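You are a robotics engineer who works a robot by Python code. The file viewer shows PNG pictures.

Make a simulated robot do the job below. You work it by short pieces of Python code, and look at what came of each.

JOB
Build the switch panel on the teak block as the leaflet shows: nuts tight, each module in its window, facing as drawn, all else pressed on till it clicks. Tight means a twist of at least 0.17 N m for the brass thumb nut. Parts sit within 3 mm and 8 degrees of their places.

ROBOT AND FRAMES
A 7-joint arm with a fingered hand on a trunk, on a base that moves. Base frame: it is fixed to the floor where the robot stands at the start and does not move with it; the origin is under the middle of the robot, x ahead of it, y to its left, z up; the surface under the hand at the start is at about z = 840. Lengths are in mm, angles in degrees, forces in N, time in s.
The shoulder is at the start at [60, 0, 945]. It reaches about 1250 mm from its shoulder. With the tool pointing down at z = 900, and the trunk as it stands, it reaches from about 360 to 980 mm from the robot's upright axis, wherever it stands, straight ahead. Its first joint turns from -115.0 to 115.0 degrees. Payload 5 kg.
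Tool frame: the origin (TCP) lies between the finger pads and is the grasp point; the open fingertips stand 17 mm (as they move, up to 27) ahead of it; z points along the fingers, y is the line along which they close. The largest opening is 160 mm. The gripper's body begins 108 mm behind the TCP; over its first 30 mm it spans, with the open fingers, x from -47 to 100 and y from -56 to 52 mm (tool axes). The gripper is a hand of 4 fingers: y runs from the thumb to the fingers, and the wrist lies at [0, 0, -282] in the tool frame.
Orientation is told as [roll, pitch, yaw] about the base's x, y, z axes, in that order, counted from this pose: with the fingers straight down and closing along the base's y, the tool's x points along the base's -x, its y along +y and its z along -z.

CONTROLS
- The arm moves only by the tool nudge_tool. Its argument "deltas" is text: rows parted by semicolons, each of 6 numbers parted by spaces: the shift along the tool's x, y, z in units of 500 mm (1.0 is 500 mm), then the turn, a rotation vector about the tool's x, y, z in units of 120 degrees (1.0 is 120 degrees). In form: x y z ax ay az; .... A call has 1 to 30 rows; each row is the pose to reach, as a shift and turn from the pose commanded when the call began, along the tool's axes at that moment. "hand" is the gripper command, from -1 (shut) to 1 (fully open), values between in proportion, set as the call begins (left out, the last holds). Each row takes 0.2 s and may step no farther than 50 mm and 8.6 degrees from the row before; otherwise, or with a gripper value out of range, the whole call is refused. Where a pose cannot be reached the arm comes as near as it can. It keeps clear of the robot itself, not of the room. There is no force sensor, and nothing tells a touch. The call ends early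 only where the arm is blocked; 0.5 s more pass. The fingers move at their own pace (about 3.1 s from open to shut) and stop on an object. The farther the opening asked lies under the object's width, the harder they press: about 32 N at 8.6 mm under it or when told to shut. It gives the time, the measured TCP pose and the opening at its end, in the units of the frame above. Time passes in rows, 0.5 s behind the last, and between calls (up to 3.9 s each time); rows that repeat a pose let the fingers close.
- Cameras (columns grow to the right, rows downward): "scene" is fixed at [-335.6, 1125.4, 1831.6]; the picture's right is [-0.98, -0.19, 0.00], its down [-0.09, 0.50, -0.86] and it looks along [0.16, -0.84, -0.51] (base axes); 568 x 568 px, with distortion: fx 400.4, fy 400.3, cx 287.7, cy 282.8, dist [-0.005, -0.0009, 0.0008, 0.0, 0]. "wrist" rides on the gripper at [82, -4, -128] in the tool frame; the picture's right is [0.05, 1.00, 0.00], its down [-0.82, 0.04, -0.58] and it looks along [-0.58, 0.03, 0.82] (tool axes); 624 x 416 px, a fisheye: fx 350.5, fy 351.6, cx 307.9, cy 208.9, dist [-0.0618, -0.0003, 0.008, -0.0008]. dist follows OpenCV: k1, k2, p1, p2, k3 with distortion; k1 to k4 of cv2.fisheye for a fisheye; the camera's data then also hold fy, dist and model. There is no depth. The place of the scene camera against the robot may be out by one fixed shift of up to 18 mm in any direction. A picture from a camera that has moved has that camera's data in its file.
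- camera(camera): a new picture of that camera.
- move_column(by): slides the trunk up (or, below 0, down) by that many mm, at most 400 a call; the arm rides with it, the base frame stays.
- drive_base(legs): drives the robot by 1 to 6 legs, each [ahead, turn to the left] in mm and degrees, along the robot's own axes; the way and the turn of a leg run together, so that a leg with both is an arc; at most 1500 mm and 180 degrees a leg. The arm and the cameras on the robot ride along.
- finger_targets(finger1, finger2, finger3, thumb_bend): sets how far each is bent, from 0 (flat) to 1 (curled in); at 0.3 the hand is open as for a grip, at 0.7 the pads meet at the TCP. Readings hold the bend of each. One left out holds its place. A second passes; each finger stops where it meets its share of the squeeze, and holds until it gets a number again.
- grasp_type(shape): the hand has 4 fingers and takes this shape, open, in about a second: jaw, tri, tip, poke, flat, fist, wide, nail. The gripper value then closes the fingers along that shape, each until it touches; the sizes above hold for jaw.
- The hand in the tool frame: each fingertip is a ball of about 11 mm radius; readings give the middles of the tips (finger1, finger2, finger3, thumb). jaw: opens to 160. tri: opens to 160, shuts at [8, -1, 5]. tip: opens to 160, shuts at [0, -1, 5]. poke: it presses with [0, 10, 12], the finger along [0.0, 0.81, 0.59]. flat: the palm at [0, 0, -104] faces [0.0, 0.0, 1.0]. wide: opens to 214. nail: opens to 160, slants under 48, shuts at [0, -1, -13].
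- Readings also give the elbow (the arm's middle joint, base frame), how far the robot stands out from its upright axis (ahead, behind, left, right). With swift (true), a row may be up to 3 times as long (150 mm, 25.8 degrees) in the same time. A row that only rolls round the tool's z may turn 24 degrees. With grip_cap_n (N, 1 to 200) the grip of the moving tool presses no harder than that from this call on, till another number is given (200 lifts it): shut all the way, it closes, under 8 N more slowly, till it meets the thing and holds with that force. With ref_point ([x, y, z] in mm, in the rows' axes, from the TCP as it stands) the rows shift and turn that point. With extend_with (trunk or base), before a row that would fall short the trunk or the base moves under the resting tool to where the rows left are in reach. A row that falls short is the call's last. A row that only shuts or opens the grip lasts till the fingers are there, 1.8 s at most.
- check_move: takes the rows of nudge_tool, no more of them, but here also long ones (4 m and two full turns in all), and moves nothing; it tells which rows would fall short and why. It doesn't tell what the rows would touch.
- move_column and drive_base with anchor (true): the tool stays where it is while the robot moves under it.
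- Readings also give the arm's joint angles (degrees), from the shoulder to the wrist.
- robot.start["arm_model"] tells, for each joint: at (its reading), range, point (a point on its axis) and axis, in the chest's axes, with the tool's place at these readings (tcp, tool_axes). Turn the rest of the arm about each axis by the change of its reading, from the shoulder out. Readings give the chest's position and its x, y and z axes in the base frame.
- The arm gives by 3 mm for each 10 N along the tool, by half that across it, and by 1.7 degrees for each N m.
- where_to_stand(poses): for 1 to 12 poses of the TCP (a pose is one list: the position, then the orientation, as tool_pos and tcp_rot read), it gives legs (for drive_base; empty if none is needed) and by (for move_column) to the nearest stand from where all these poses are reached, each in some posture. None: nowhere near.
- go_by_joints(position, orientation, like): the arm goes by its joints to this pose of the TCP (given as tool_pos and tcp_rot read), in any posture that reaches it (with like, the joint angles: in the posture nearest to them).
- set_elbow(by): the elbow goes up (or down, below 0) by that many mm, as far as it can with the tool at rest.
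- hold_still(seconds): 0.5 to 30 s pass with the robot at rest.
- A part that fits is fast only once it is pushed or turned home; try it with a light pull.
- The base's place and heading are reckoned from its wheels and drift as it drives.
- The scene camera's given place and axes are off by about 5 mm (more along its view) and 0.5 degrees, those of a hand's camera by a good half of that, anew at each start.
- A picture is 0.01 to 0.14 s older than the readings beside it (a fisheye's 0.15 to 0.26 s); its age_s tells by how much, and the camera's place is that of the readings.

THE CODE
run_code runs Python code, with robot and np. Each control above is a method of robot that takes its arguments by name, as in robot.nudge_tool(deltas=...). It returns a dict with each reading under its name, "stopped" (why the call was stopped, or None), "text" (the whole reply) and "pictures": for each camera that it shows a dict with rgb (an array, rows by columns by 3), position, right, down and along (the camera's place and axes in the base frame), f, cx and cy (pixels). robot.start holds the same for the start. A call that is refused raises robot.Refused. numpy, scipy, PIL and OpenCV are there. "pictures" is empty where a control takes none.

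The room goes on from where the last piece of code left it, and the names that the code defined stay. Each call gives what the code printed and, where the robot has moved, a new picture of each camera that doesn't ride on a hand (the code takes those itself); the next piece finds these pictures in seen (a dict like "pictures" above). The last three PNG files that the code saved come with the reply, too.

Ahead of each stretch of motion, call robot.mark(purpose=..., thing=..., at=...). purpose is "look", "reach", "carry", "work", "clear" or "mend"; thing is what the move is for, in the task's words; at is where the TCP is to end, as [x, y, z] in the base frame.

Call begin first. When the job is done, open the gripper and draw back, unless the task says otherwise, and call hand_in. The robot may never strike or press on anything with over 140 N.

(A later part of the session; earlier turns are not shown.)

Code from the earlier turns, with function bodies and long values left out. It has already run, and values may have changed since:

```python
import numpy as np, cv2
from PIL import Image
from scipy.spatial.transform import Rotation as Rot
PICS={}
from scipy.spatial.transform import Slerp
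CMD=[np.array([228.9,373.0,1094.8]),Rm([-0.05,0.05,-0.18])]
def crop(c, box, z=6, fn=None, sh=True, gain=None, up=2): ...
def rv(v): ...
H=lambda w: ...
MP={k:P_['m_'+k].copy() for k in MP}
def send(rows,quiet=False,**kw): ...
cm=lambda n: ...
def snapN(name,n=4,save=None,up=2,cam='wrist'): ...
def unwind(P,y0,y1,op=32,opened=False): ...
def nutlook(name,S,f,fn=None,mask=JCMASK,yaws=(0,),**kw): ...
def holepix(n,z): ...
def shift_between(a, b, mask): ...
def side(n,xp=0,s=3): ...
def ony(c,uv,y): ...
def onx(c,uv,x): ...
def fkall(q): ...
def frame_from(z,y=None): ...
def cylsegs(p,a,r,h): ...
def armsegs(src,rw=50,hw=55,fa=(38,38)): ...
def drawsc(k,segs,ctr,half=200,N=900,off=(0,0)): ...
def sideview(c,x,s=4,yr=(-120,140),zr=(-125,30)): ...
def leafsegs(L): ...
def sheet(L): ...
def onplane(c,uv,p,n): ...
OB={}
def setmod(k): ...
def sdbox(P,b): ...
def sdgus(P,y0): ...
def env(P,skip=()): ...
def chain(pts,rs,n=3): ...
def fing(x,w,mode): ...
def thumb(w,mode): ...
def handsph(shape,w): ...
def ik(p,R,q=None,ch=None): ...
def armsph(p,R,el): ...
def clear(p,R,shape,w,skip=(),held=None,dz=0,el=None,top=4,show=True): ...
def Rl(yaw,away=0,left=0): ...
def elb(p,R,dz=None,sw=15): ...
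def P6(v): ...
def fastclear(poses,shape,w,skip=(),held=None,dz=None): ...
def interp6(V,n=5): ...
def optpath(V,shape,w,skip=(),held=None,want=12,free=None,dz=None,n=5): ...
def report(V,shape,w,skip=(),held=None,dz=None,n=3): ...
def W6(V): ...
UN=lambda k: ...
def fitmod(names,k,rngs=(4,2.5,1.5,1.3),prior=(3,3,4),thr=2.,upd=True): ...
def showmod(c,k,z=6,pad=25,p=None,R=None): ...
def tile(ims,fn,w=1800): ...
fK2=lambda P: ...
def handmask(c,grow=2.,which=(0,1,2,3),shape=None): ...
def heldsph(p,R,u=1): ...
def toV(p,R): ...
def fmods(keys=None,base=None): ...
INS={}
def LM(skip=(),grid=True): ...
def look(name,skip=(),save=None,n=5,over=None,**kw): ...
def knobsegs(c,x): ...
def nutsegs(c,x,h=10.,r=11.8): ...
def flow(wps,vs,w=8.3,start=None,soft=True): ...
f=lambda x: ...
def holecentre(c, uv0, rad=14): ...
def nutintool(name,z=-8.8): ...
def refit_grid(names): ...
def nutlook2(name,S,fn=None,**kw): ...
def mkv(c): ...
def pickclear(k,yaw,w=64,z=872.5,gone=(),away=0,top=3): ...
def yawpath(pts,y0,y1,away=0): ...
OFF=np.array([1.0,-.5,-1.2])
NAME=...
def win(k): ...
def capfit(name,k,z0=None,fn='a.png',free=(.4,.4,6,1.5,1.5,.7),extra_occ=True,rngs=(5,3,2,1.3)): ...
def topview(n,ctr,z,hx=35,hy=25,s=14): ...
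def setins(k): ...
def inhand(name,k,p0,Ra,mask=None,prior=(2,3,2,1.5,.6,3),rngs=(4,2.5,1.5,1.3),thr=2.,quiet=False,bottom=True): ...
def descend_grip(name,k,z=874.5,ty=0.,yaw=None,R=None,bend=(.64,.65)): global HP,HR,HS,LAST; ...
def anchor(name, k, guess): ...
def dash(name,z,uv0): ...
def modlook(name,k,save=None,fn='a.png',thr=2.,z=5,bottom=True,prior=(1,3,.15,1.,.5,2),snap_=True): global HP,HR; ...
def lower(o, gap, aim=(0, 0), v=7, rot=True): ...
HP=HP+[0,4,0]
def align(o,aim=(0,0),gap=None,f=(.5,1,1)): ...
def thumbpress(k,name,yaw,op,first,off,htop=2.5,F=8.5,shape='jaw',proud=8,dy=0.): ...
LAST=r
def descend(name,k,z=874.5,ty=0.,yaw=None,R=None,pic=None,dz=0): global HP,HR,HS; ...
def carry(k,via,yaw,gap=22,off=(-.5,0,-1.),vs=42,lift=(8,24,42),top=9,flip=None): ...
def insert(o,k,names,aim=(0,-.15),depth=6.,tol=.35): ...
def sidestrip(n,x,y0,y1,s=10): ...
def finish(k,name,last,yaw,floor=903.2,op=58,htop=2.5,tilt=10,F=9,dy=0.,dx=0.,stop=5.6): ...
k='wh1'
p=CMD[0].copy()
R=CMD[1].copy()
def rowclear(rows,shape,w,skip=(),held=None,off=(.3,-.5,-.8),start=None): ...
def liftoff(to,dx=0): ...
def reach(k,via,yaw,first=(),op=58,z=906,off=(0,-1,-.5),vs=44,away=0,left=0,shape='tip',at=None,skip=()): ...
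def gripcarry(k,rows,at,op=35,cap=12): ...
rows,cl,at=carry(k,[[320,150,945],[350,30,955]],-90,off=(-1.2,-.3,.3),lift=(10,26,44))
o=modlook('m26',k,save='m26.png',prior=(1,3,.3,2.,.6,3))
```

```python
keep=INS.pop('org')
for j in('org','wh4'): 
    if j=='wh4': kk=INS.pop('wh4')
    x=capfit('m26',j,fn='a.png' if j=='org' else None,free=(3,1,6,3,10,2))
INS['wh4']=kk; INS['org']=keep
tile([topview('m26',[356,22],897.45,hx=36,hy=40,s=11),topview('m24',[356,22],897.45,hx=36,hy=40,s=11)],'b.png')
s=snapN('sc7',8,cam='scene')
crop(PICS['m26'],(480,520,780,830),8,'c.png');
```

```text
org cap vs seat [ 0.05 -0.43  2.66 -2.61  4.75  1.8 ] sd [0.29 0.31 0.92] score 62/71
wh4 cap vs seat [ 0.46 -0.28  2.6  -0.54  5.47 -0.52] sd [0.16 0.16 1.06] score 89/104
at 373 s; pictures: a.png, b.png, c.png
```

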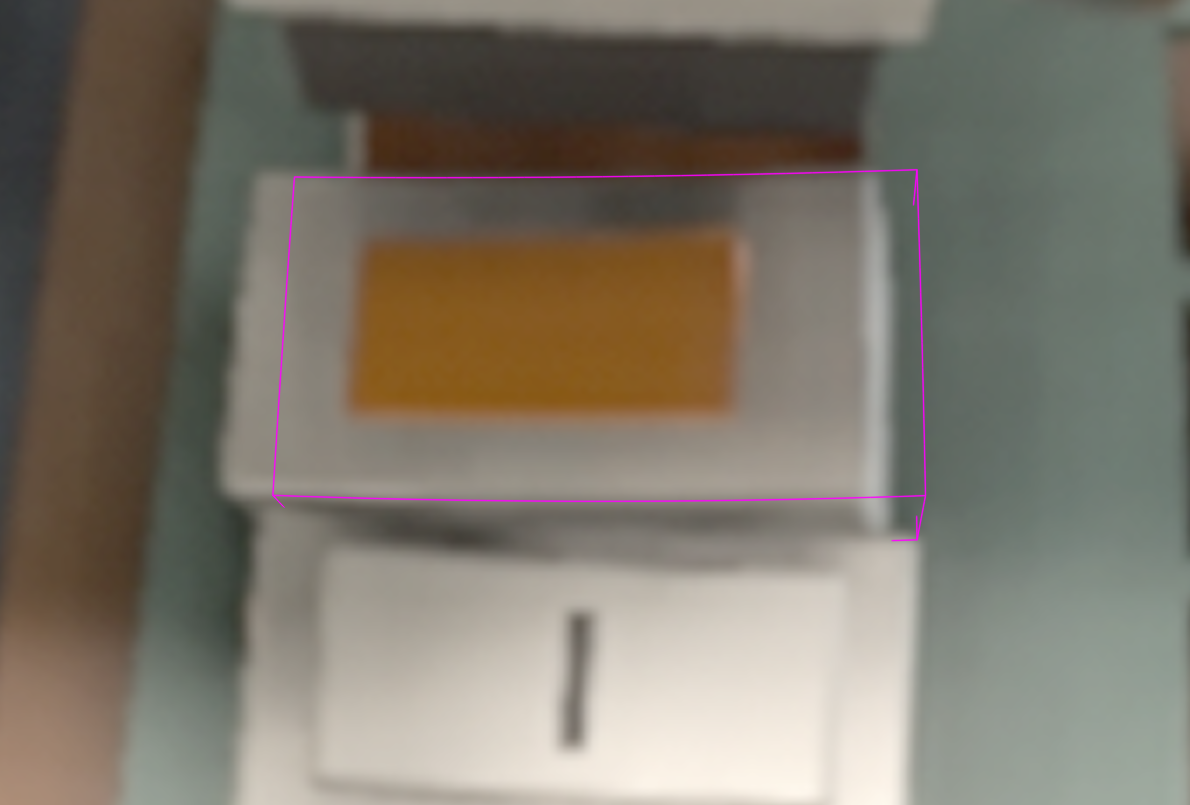

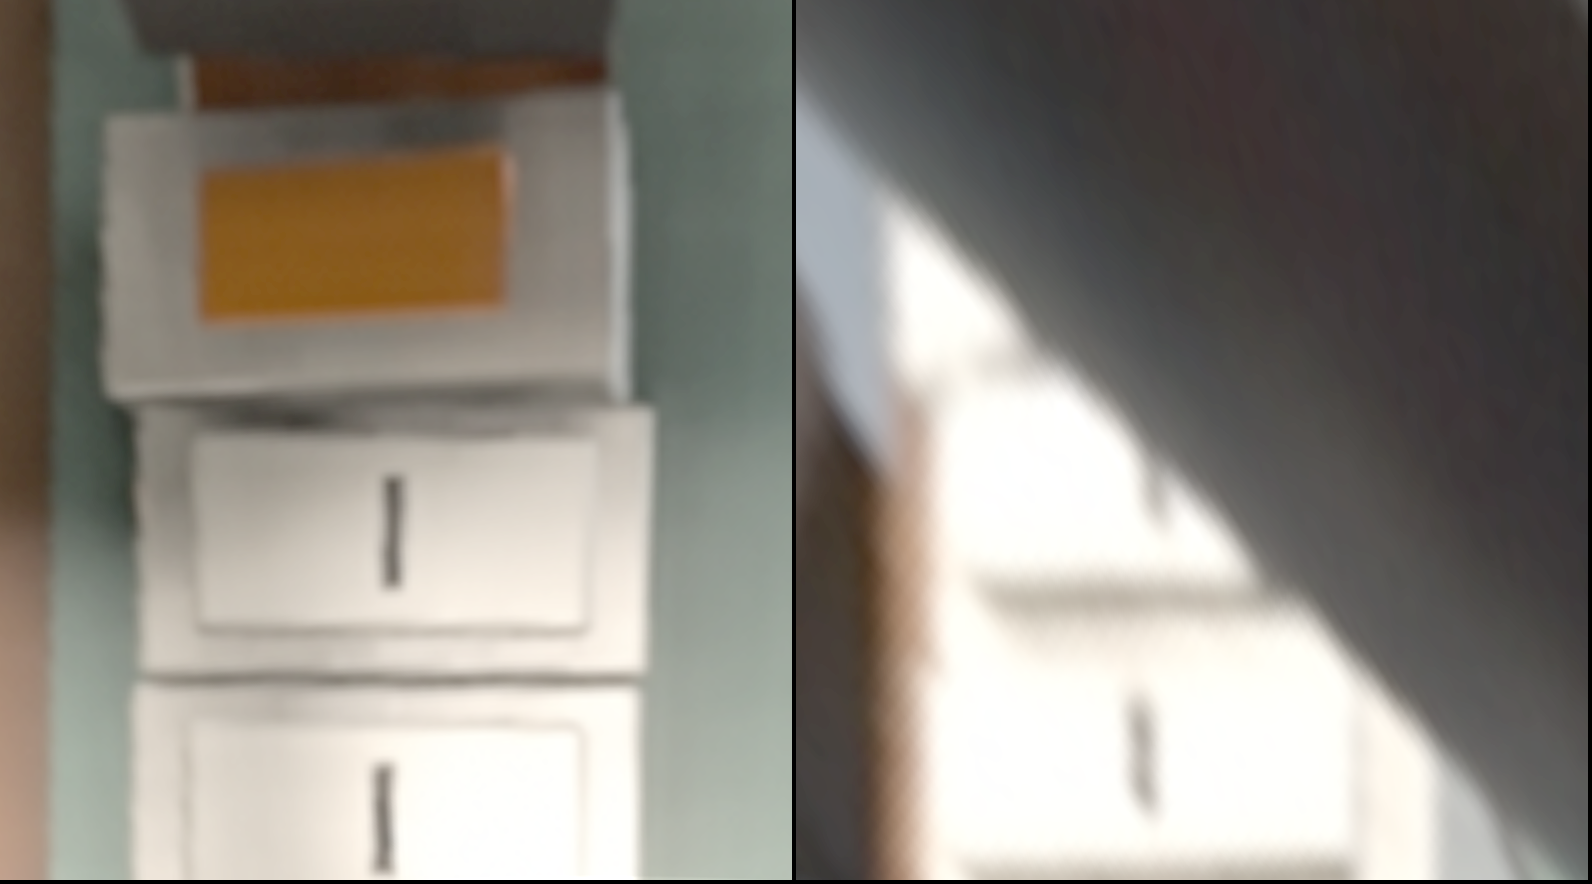

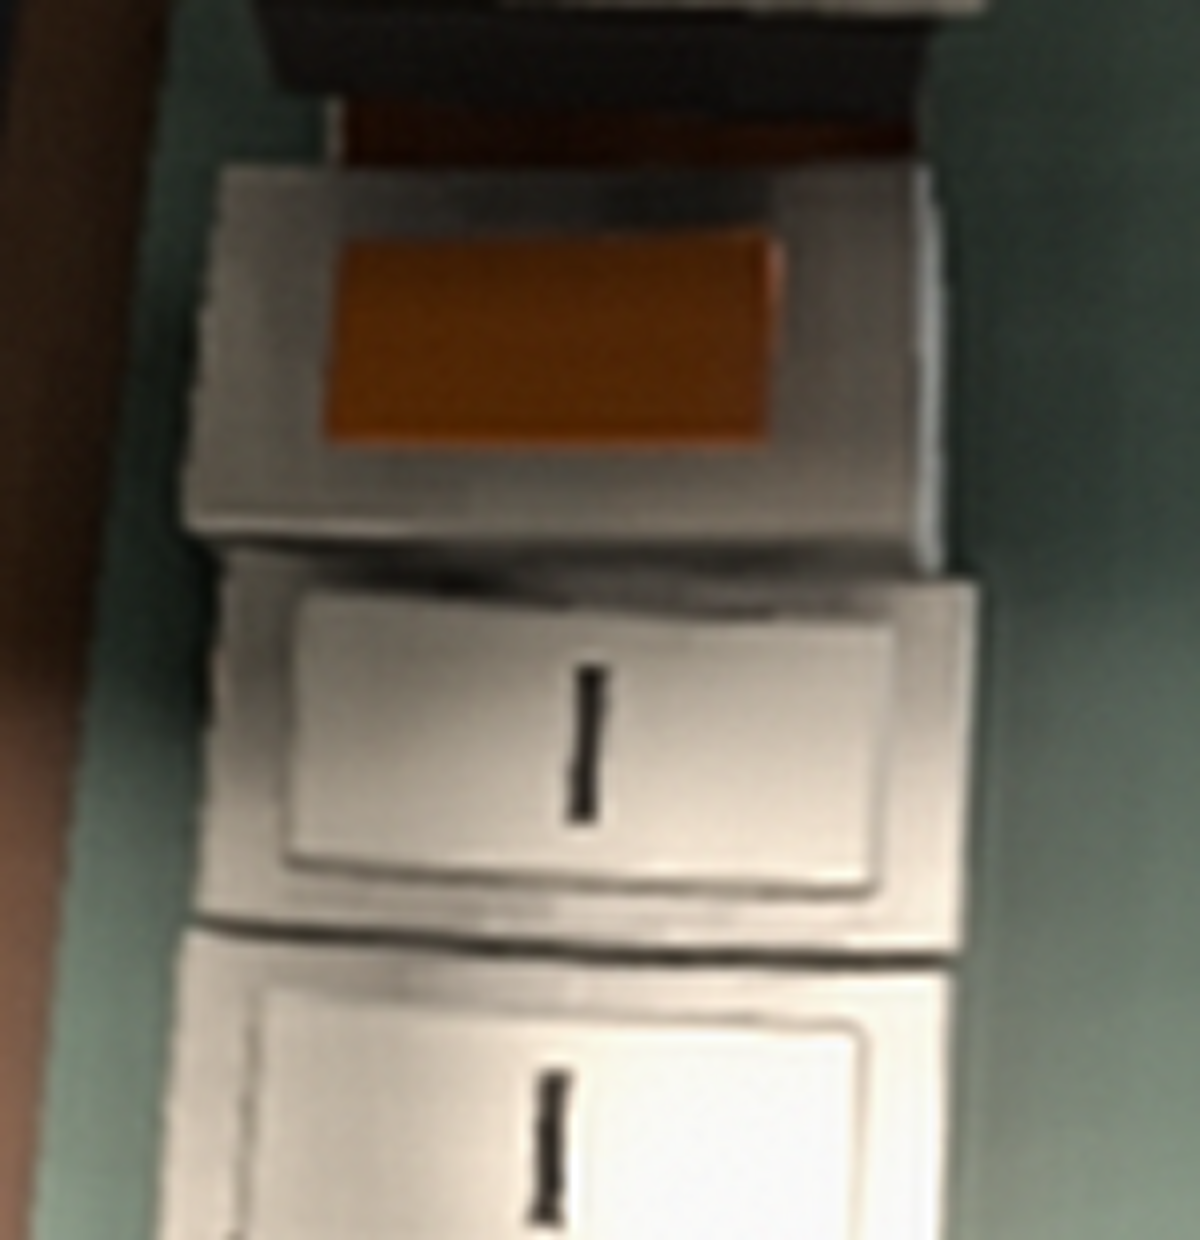

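```python
INS.pop('org')
ok,o=insert(o,k,['m27','m28'],aim=(0,-.35)); assert ok
q,Rp=finish(k,'m29','m28',-90.3,dy=-1.5)
```

```text
t 374.4 pos [355.0, -19.5, 923.1] rot [0.7, 0.3, -90.2] err [-0.3 -1.2  0.3] [ 0.2 -0.2 -0.2] w 41.3 stop None
frames off [0.5 0.6 1.2 0.6 2.4 2.4]
in hand wh1 [-1.44  1.    1.59] moved [ 0.04 -0.09 -0.1  -0.14  0.    0.25] sd [0.1  0.06 0.13 0.38 0.3  0.27] score 77/93
vis-cmd [-1.24 -1.69  2.38] [ 0.18 -0.02 -0.27] sd [0.05 0.06 0.06] score 804/957 0.22
top-win [-0.69 -1.3  26.19] bottom-win xy [-0.72 -1.08] bottom over grid 6.8 angles [ 0.36  0.04 -0.34]
t 375.7 pos [354.4, -19.5, 912.3] rot [0.7, 0.2, -89.7] err [-1.6 -2.   2.3] [ 0.1 -0.2 -0. ] w 41.2 stop None
in hand wh1 [-1.02  1.07  0.46] moved [ 0.42  0.07 -1.13 -0.19 -0.11  0.03] sd [0.18 0.07 0.24 0.52 0.48 0.34] score 58/76
vis-cmd [-1.7  -1.12  1.73] [ 0.14 -0.04 -0.06] sd [0.05 0.06 0.06] score 755/916 0.23
top-win [-0.36  0.43 13.85] bottom-win xy [-0.26  0.55] bottom over grid -5.5 angles [ 0.21 -0.16  0.11]
entered True hand went down 13.5 of 12.8 slip [ 0.42  0.07 -1.13]
t 376.5 pos [355.1, -19.0, 903.3] rot [0.6, 0.2, -89.7] err [-0.9 -1.5  1.5] [ 0.1 -0.1 -0. ] w 41.3 stop None
[396. -22. 924.] [ 10.   0. -90.] th/i_org 6 f3/leaf 13 th/i_wh4 29 el [ 155.   97. 1608.]
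t 380.6 pos [395.6, -22.1, 926.6] rot [8.5, 0.0, -90.3] err [-2.  -1.4  8.9] [ 0.   1.5 -0. ] w 58.4 stop None
vis-cmd [-3.43 -1.43  8.46] [ 0.11  1.59 -0.1 ] sd [0.05 0.06 0.05] score 945/1176 0.24
true [394.22 -22.11 926.15] [  8.41   0.11 -90.4 ]
proud was 5.6 thumb centre - seat [-2.03 -0.22  0.08] force ~27 N
wh1 cap vs seat [ 0.42 -0.46  2.06 -1.75 -0.13  0.01] sd [0.11 0.25 0.53] score 50/69
at 381 s; pictures: scene, a.png, b.png, c.png
```

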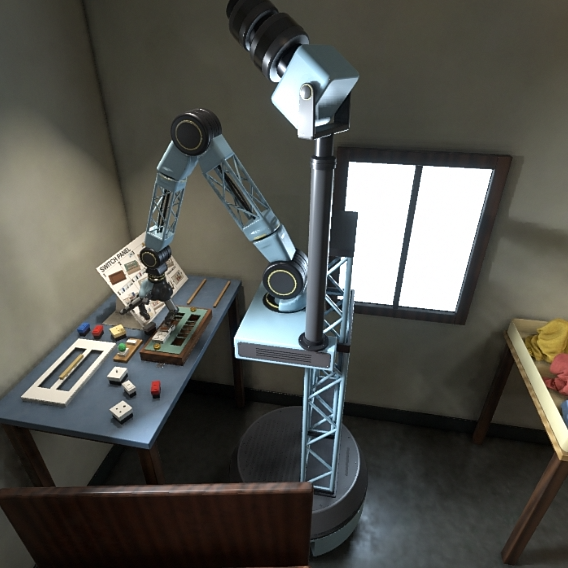

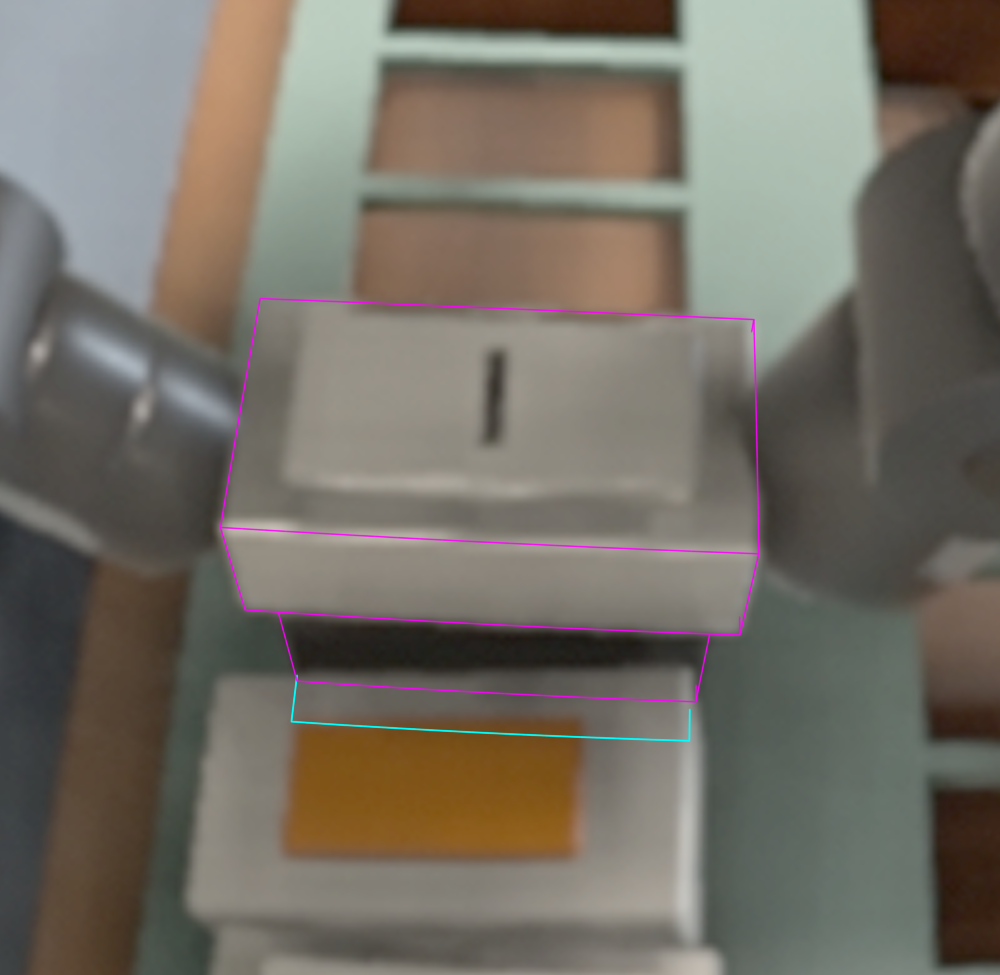

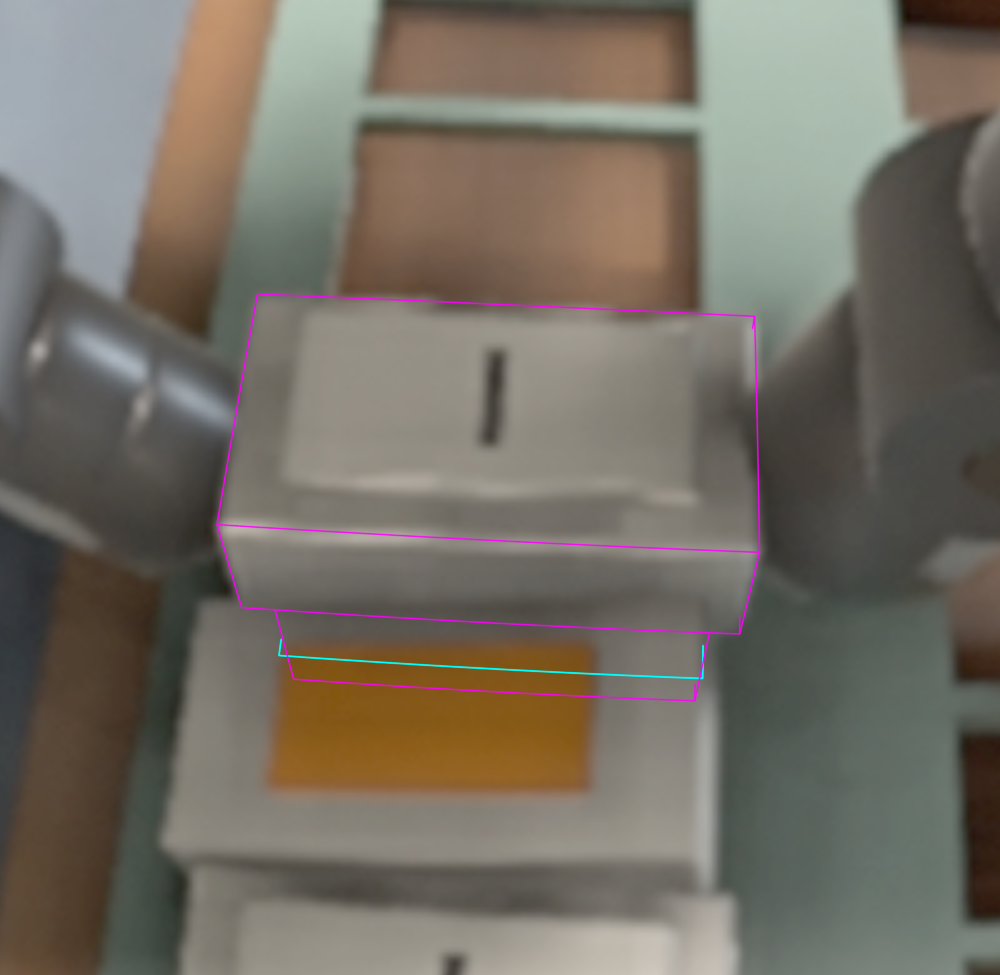

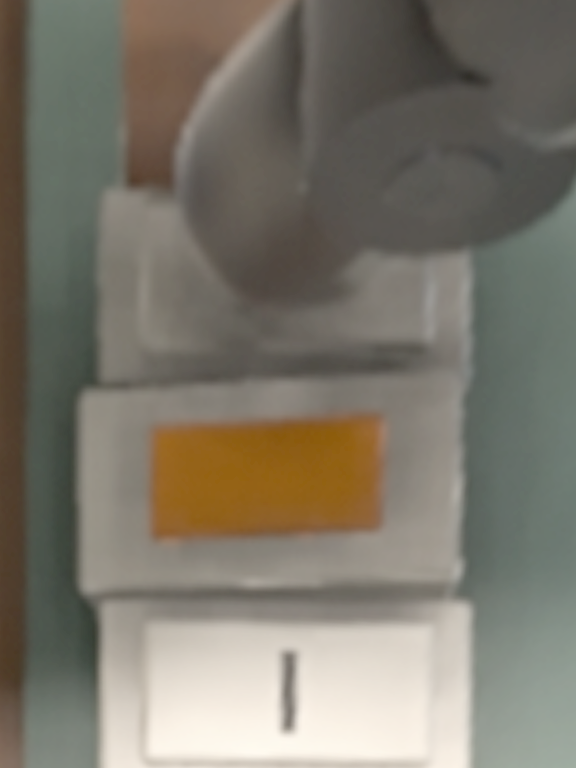

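```python
k='org'; pw,Rw=win(k); robot.mark(purpose='mend',thing=NAME[k]+', which stands proud',at=[394,6,920])
p=CMD[0].copy(); R=CMD[1].copy(); th=np.array([0,-41.5,4]); off=np.array([-1.7,-1.2,.5])
q=pw+[-3.5,0,.8+16.1]-off-R@th; print(p,q)
rows=[(p+[-1,0,8],R),(p+[-1,0,17],R),(np.r_[(p[:2]*.7+q[:2]*.3),q[2]+14],R),(np.r_[(p[:2]*.1+q[:2]*.9),q[2]+14],R),(q+[0,0,13],R),(q+[0,0,10],R)]+[(q+[0,0,z],R) for z in(6,2,-2,-6,-9,-10,-10)]
r=send(rows); c=look('m30'); pt,Rt=PICS['m30']['true']; print('thumb centre - seat',pt+Rt@th-pw-[0,0,16.9],'force ~%.0f'%((pt[2]-CMD[0][2]-off[2])/.3))
pt,Rt=PICS['m23']['true']; print('before',pt+Rt@PICS['m23']['fingertips'][3]-pw-[0,0,16.9]); pt,Rt=PICS['m30']['true']; print('now',pt+Rt@PICS['m30']['fingertips'][3]-pw-[0,0,16.9])
Image.fromarray(topview('m30',pw+[0,4,0],pw[2],hx=36,hy=48,s=9)).save('c.png')
```

```text
[397.64 -20.67 917.69] [394.31   6.5  924.99]
t 383.7 pos [390.3, 5.3, 924.1] rot [8.0, 0.1, -90.6] err [-4.  -1.2  9.1] [ 0.1  2.  -0.3] w 59.1 stop None
frames off [1.4 0.1 6.6 3.2 3.5]
vis-cmd [-4.78 -0.56  9.45] [ 0.13  2.07 -0.23] sd [0.05 0.05 0.06] score 988/1240 0.24
true [389.53   5.94 924.44] [  7.93   0.12 -90.54]
thumb centre - seat [-6.95  0.83  0.41] force ~30
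before [-11.19  -1.24   0.3 ]
now [-5.78  1.52  1.48]
at 384 s; pictures: scene, c.png
```

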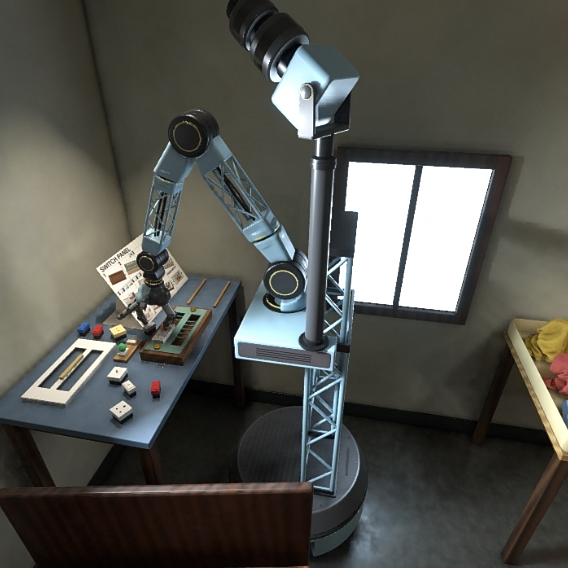

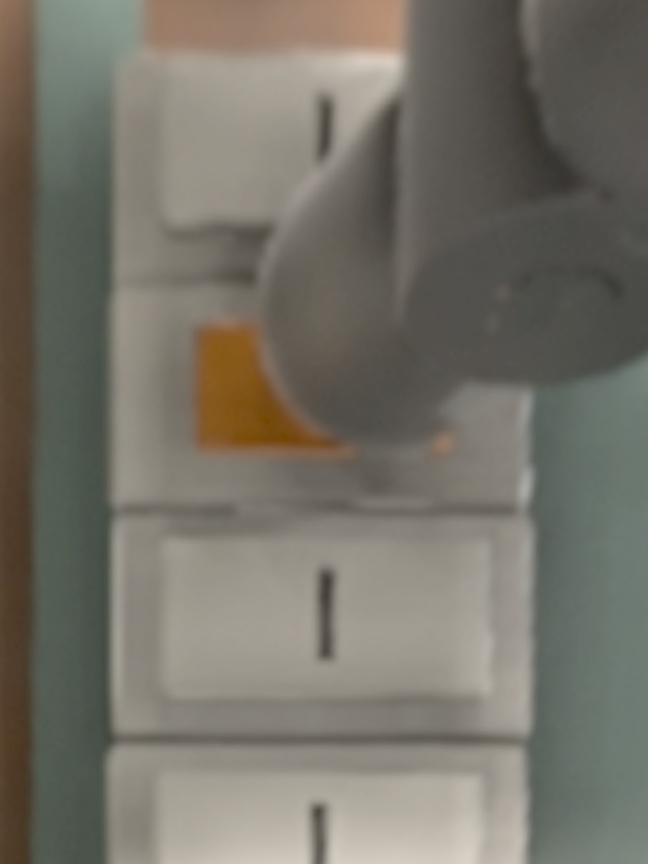

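```python
def pull(k,yaw,first,names,off,op=58,dz=3.6,cap=10,z=903.4):
    pw,Rw=win(k); R=Rl(yaw); g=np.r_[pw[:2],z]-R@[0,.5,0]-off; g[2]=z-off[2]; st=first[-1]
    robot.mark(purpose='work',thing=NAME[k]+', light pull',at=[round(float(v)) for v in g+off])
    rows=list(first)+flow([(np.r_[g[:2],max(st[0][2]-6,927)],R),(g+[0,0,18],R),(g,R)],[22,12,10],w=6,start=st)
    r=send(rows,hand=H(op)); c=look(names[0],skip=(k,)); za=PICS[names[0]]['true'][0][2]
    a=(g,R); r=send([a,(g+[0,0,.3],R),(g+[0,0,dz*.6],R),(g+[0,0,dz],R),(g+[0,0,dz],R)],hand=H(34),grip_cap_n=cap); print(r['fingertips'])
    c=look(names[1],skip=(k,)); zb=PICS[names[1]]['true'][0][2]; print('hand rose %.1f of %.1f'%(zb-za,dz))
    ims=[topview(n,pw,pw[2],hx=34,hy=42,s=9) for n in names]; tile(ims,names[1]+'.png',w=2000); return g,R
print(LAST['chest position'])
p=CMD[0].copy(); R=CMD[1].copy()
g,R=pull('org',-90.3,[(p+[-1,0,5],R),(p+[-1.5,0,10],R),(p+[-2,0,17],R),(p+[-8,0,20],R)],['m31','m32'],np.array([-1.2,-.6,.5]))
```

```text
[-173.8, 0.7, 1194.5]
t 386.1 pos [355.6, 4.7, 902.3] rot [0.2, 0.0, -90.5] err [-1.  -1.4 -0.6] [-0.  -0.2 -0.2] w 59.1 stop None
frames off [0.4 3.7 2.3 0.5 0.5]
vis-cmd [-2.51 -0.55 -0.86] [ 0.06 -0.19 -0.24] sd [0.04 0.05 0.05] score 780/966 0.24
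true [354.12   5.56 902.04] [  0.19   0.06 -90.54]
t 388.0 pos [355.3, 4.6, 903.9] rot [0.2, -0.1, -90.5] err [-1.3 -1.5 -2.6] [-0.1 -0.2 -0.2] w 40.1 stop None
[[29.6, 100.5, 3.0], [-0.5, 30.4, 6.9], [-30.0, 97.1, 3.4], [0.1, -33.0, 3.8]]
frames off [0.2 0.8 8.6 1.6 7.1]
vis-cmd [-1.45 -0.76 -3.34] [ 0.05 -0.17 -0.25] sd [0.04 0.05 0.06] score 750/936 0.26
true [355.18   5.35 903.16] [  0.17   0.05 -90.55]
hand rose 1.1 of 3.6
at 388 s; pictures: scene, m32.png
```

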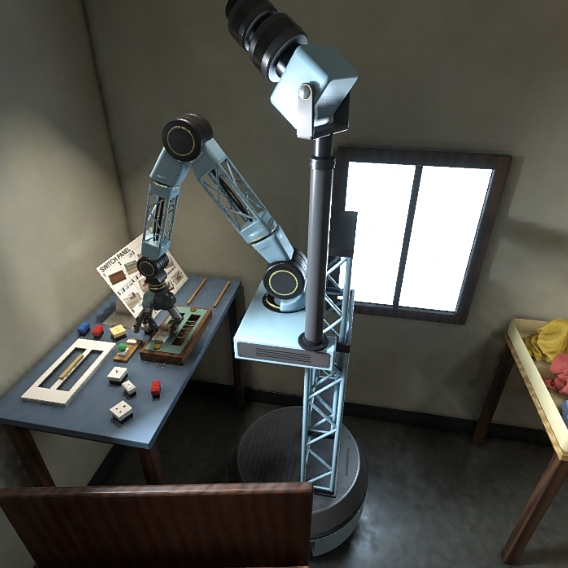

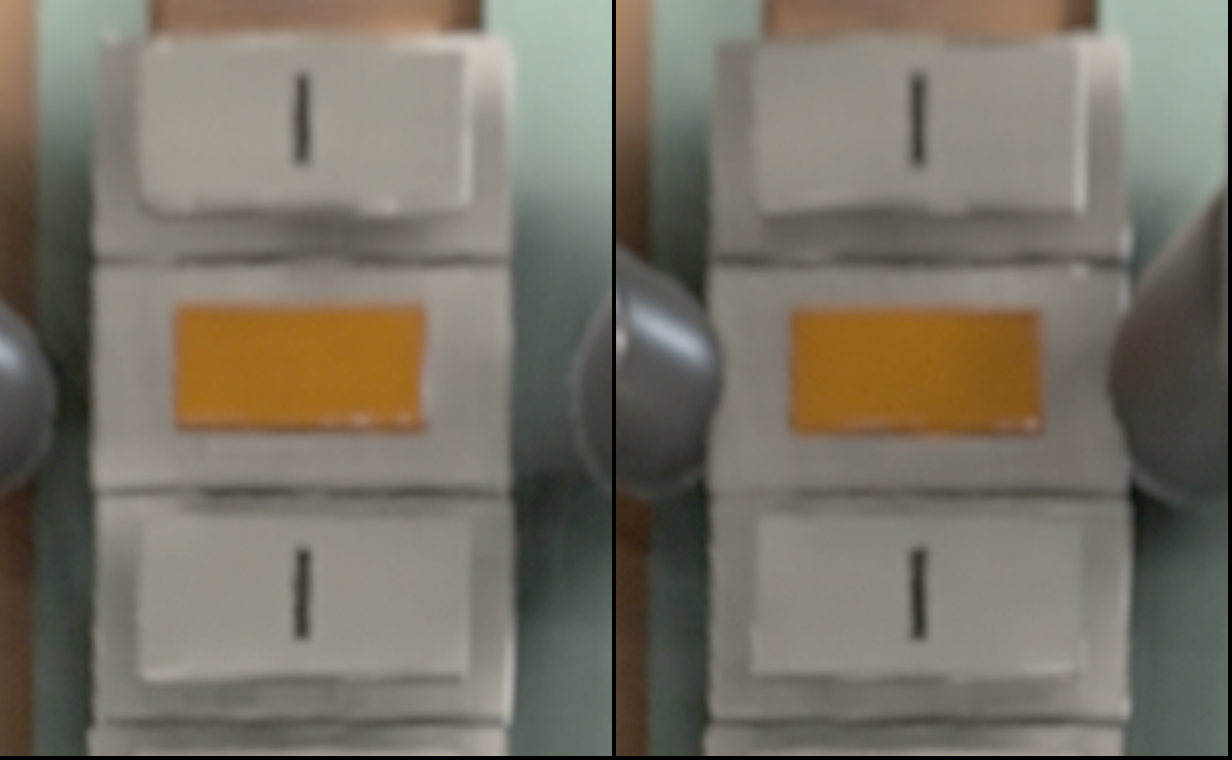

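```python
import inspect, time
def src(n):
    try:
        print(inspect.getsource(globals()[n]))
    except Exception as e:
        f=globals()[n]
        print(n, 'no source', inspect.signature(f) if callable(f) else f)
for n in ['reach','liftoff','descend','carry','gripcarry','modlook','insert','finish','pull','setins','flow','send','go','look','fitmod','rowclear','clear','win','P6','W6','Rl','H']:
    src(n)
print(CMD, OFF)
```

```text
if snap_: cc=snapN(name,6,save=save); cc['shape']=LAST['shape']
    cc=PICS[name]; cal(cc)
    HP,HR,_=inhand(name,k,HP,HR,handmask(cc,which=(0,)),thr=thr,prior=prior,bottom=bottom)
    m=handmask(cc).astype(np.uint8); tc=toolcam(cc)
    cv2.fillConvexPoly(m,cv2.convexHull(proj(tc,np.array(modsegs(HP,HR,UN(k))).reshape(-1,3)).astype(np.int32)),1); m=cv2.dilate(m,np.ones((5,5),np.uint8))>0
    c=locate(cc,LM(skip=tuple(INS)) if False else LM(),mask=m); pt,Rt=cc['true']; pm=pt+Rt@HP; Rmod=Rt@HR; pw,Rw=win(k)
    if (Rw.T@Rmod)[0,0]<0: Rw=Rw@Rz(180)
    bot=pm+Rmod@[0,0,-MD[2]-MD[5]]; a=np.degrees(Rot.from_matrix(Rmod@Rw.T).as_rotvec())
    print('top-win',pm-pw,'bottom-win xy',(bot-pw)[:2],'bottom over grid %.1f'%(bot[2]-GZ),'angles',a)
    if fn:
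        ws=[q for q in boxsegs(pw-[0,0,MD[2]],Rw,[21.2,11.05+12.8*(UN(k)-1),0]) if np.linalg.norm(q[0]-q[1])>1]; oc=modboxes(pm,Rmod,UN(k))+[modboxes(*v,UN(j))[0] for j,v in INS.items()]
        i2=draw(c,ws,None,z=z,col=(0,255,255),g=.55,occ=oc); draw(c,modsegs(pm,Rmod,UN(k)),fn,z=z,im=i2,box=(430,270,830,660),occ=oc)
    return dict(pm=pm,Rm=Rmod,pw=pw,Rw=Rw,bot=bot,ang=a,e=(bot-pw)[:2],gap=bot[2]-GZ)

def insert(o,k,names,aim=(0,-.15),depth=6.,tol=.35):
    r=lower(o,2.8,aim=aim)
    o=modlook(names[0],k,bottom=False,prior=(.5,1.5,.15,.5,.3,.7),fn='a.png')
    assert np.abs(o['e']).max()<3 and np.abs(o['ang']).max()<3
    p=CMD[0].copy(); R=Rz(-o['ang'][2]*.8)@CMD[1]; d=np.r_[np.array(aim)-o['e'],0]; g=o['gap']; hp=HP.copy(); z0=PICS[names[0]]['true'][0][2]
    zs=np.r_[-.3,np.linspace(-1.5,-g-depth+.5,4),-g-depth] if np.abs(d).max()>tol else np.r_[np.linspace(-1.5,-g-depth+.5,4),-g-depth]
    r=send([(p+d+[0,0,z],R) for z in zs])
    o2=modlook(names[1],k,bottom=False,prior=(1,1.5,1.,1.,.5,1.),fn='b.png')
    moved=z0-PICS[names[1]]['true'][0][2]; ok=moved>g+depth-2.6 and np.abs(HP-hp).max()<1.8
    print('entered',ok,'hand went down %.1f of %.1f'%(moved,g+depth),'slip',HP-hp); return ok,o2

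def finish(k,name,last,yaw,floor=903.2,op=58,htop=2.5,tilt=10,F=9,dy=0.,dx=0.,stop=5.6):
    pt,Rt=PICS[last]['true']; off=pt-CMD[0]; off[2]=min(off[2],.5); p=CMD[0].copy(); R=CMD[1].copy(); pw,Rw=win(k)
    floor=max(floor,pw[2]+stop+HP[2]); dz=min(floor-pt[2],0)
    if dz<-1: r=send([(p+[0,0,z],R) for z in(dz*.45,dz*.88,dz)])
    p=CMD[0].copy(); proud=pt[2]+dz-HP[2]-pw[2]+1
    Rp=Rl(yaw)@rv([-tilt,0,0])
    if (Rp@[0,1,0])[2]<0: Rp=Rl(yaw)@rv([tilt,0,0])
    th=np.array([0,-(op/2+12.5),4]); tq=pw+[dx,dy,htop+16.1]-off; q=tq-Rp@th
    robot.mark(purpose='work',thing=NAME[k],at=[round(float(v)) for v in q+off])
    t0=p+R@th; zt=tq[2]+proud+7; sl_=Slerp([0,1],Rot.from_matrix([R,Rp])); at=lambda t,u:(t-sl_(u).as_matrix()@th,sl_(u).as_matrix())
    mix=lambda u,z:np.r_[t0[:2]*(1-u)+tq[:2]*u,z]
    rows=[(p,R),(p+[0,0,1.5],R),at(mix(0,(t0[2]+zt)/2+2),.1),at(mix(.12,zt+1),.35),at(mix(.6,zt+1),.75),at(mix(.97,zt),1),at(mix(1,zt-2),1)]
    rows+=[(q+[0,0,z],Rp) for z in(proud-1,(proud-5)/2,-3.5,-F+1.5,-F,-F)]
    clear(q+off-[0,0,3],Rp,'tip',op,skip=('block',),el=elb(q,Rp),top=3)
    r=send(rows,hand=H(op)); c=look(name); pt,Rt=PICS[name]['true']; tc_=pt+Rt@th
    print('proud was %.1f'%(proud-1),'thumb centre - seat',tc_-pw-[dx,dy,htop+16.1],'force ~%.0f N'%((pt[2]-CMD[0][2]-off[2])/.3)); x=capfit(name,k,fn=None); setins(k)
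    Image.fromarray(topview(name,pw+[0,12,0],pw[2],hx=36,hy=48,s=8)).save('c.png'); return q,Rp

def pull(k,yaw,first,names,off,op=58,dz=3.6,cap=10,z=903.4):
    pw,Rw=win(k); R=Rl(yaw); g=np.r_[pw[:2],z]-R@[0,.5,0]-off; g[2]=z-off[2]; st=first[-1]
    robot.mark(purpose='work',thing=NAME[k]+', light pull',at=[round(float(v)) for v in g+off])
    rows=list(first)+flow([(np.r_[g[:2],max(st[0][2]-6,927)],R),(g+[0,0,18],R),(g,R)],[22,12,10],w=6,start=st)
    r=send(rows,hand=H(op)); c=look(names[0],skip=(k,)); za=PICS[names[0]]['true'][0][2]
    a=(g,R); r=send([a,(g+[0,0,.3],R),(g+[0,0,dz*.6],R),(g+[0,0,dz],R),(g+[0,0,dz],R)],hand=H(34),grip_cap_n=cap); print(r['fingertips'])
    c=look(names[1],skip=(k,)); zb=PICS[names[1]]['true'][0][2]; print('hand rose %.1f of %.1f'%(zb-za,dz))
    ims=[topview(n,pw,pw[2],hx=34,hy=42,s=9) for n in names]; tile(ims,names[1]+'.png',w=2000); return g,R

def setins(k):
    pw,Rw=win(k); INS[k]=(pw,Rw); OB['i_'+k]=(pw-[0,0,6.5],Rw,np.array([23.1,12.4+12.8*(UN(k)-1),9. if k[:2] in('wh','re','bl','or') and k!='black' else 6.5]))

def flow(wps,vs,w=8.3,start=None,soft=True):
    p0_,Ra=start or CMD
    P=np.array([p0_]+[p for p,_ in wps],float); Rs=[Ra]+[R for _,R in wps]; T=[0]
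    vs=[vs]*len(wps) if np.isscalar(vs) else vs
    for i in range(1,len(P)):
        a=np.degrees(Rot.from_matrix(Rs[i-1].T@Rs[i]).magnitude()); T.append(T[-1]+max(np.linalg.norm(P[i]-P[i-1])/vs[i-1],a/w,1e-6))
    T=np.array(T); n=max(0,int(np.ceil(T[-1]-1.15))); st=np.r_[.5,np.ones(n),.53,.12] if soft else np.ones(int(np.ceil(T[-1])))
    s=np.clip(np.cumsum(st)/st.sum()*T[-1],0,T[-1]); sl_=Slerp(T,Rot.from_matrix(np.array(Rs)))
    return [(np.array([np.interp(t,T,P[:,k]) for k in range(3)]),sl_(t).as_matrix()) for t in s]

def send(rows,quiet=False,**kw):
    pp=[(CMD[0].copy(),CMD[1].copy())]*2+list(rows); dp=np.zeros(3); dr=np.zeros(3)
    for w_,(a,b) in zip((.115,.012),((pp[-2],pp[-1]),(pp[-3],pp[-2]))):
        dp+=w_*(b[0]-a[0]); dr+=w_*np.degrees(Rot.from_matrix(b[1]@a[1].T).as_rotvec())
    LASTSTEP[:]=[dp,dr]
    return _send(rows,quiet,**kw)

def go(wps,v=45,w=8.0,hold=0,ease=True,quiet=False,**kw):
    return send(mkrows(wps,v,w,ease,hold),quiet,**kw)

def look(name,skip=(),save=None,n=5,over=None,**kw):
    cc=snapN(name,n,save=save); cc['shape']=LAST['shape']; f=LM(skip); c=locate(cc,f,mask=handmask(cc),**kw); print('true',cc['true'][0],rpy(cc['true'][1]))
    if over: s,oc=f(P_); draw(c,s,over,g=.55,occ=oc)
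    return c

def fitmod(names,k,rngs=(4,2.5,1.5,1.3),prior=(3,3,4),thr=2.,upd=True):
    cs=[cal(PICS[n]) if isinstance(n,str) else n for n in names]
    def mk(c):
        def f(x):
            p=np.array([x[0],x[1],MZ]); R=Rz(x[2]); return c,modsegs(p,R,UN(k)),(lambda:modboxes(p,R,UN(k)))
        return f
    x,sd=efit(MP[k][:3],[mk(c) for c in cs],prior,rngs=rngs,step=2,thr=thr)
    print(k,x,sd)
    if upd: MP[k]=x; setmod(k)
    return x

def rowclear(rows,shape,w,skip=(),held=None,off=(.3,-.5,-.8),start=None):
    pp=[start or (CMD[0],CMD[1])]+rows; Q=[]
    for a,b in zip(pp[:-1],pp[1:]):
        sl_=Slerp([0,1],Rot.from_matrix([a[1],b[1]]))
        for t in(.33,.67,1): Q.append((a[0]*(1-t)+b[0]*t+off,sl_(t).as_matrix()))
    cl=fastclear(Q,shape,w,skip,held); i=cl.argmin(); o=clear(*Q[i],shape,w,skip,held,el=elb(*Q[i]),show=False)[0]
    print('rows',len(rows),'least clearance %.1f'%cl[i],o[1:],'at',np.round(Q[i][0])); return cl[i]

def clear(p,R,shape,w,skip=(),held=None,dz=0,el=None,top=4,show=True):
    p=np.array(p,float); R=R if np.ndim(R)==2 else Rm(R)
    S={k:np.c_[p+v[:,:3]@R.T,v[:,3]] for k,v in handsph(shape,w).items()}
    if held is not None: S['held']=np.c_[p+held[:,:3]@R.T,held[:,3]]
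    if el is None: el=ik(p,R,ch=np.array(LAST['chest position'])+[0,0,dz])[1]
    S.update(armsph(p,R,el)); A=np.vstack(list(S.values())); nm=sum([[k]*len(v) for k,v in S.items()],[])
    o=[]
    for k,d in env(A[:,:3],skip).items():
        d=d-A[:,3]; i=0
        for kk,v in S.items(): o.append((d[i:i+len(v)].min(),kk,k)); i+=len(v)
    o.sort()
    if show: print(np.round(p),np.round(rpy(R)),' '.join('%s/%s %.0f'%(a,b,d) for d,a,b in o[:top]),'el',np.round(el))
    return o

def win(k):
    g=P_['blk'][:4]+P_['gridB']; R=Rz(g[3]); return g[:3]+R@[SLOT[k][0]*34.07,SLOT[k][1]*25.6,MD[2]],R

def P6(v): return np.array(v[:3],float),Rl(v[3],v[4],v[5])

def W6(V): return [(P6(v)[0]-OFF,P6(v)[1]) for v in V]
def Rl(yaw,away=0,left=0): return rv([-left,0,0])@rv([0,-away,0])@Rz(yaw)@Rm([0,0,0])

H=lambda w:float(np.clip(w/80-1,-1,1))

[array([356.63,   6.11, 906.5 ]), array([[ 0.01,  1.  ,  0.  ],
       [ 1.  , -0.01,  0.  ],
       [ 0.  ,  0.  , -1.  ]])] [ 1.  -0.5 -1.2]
at 388 s; pictures: none, as the robot has not moved
```

```python
setins('org')
r=robot.camera(camera='scene'); im=r['pictures']['scene']['rgb']
Image.fromarray(im).crop((130,150,460,380)).resize((1650,1150),Image.BICUBIC).save('s.png')
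import os; print(sorted([f for f in os.listdir('.') if f.endswith('.png')]))
print(list(PICS))
```

```text
['a.png', 'b.png', 'c.png', 'k12.png', 'k13.png', 'k2.png', 'k3.png', 'k4.png', 'k5.png', 'k6.png', 'k7.png', 'k9.png', 'm1.png', 'm10.png', 'm11.png', 'm12.png', 'm14.png', 'm18.png', 'm2.png', 'm20.png', 'm24.png', 'm26.png', 'm32.png', 'm5.png', 'p1.png', 'p2.png', 'p3.png', 'p4.png', 'q1.png', 'q6.png', 's.png', 'sc5.png', 'w.png']
['w0', 'sc0', 'w1', 'w2', 'L1', 'sc1', 'L2', 'sc2', 'g1', 'g2', 'g3', 'g4', 'g5', 'sc3', 'g6', 'g7', 'n1', 'sc4', 'n2', 'n3', 'n4', 'n5', 'n6', 'n7', 'n8', 'n9', 'n10', 'n11', 'n12', 'n13', 'n14', 'n15', 'j1', 'j2', 'j3', 'j4', 'j5', 'j6', 'j7', 'j8', 'j9', 'j10', 'j11', 'j12', 'j13', 'j14', 'j15', 'j16', 'j17', 'j18', 'j19', 'j20', 'j21', 'j22', 'j23', 'j24', 'j25', 'j26', 'j27', 't1', 'k1', 'k2', 'sc5', 'k3', 'k4', 'k5', 'k6', 'k7', 'k8', 'k9', 'k10', 'k11', 'k12', 'k13', 'p1', 'p2', 'sc6', 'p3', 'p4', 'p5', 'p6', 'q1', 'q2', 'q3', 'q4', 'q5', 'q6', 'q7', 'q8', 'm1', 'm2', 'm3', 'm4', 'm5', 'm6', 'm7', 'm8', 'm9', 'm10', 'm11', 'm12', 'm13', 'm14', 'm15', 'm16', 'm17', 'm18', 'm19', 'm20', 'm21', 'm22', 'm23', 'm24', 'm25', 'm26', 'sc7', 'm27', 'm28', 'm29', 'm30', 'm31', 'm32']
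at 388 s; pictures: s.png
```

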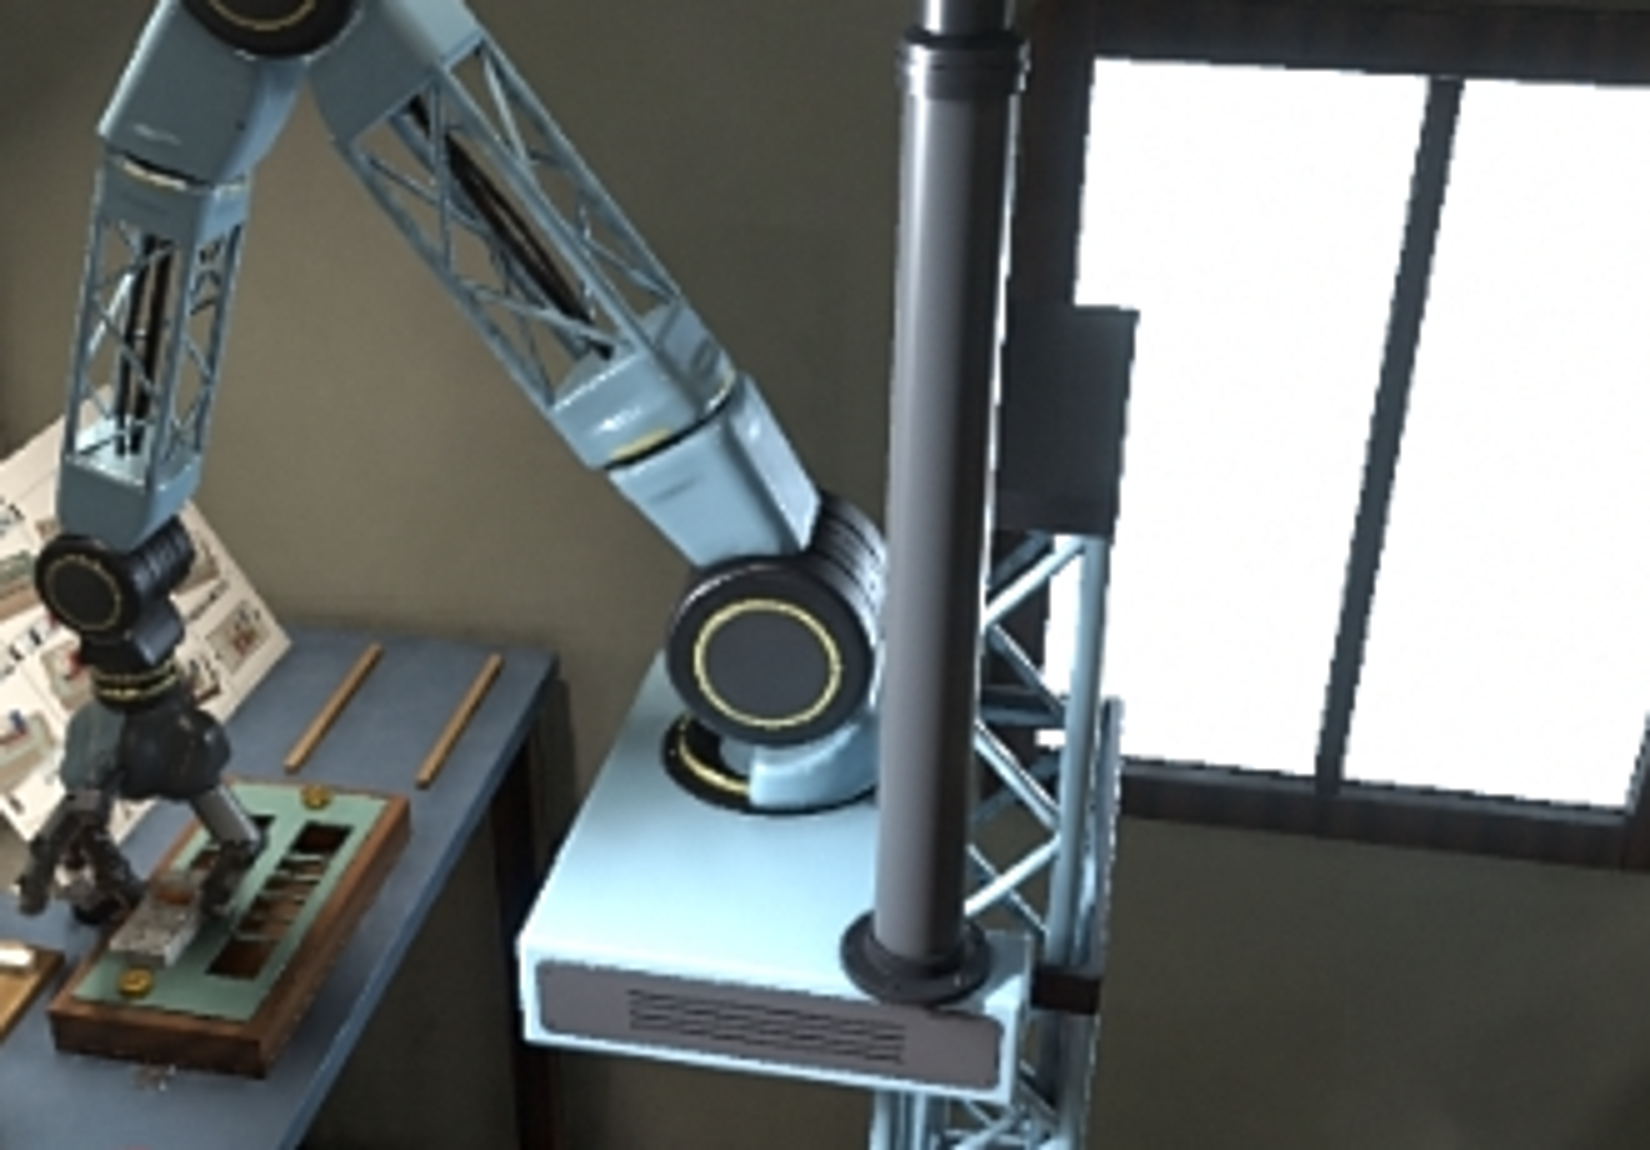

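```python
Image.fromarray(im).crop((0,260,240,460)).resize((1440,1200),Image.BICUBIC).save('s.png')
for n in ('L1','L2'):
    a=PICS[n]['rgb']; print(a.shape)
tile([np.array(Image.fromarray(PICS[n]['rgb'].astype(np.uint8)).resize((1248,832),Image.BICUBIC)) for n in ('L1','L2')],'a.png',w=1300)
```

```text
(416, 624, 3)
(416, 624, 3)
at 388 s; pictures: s.png, a.png
```

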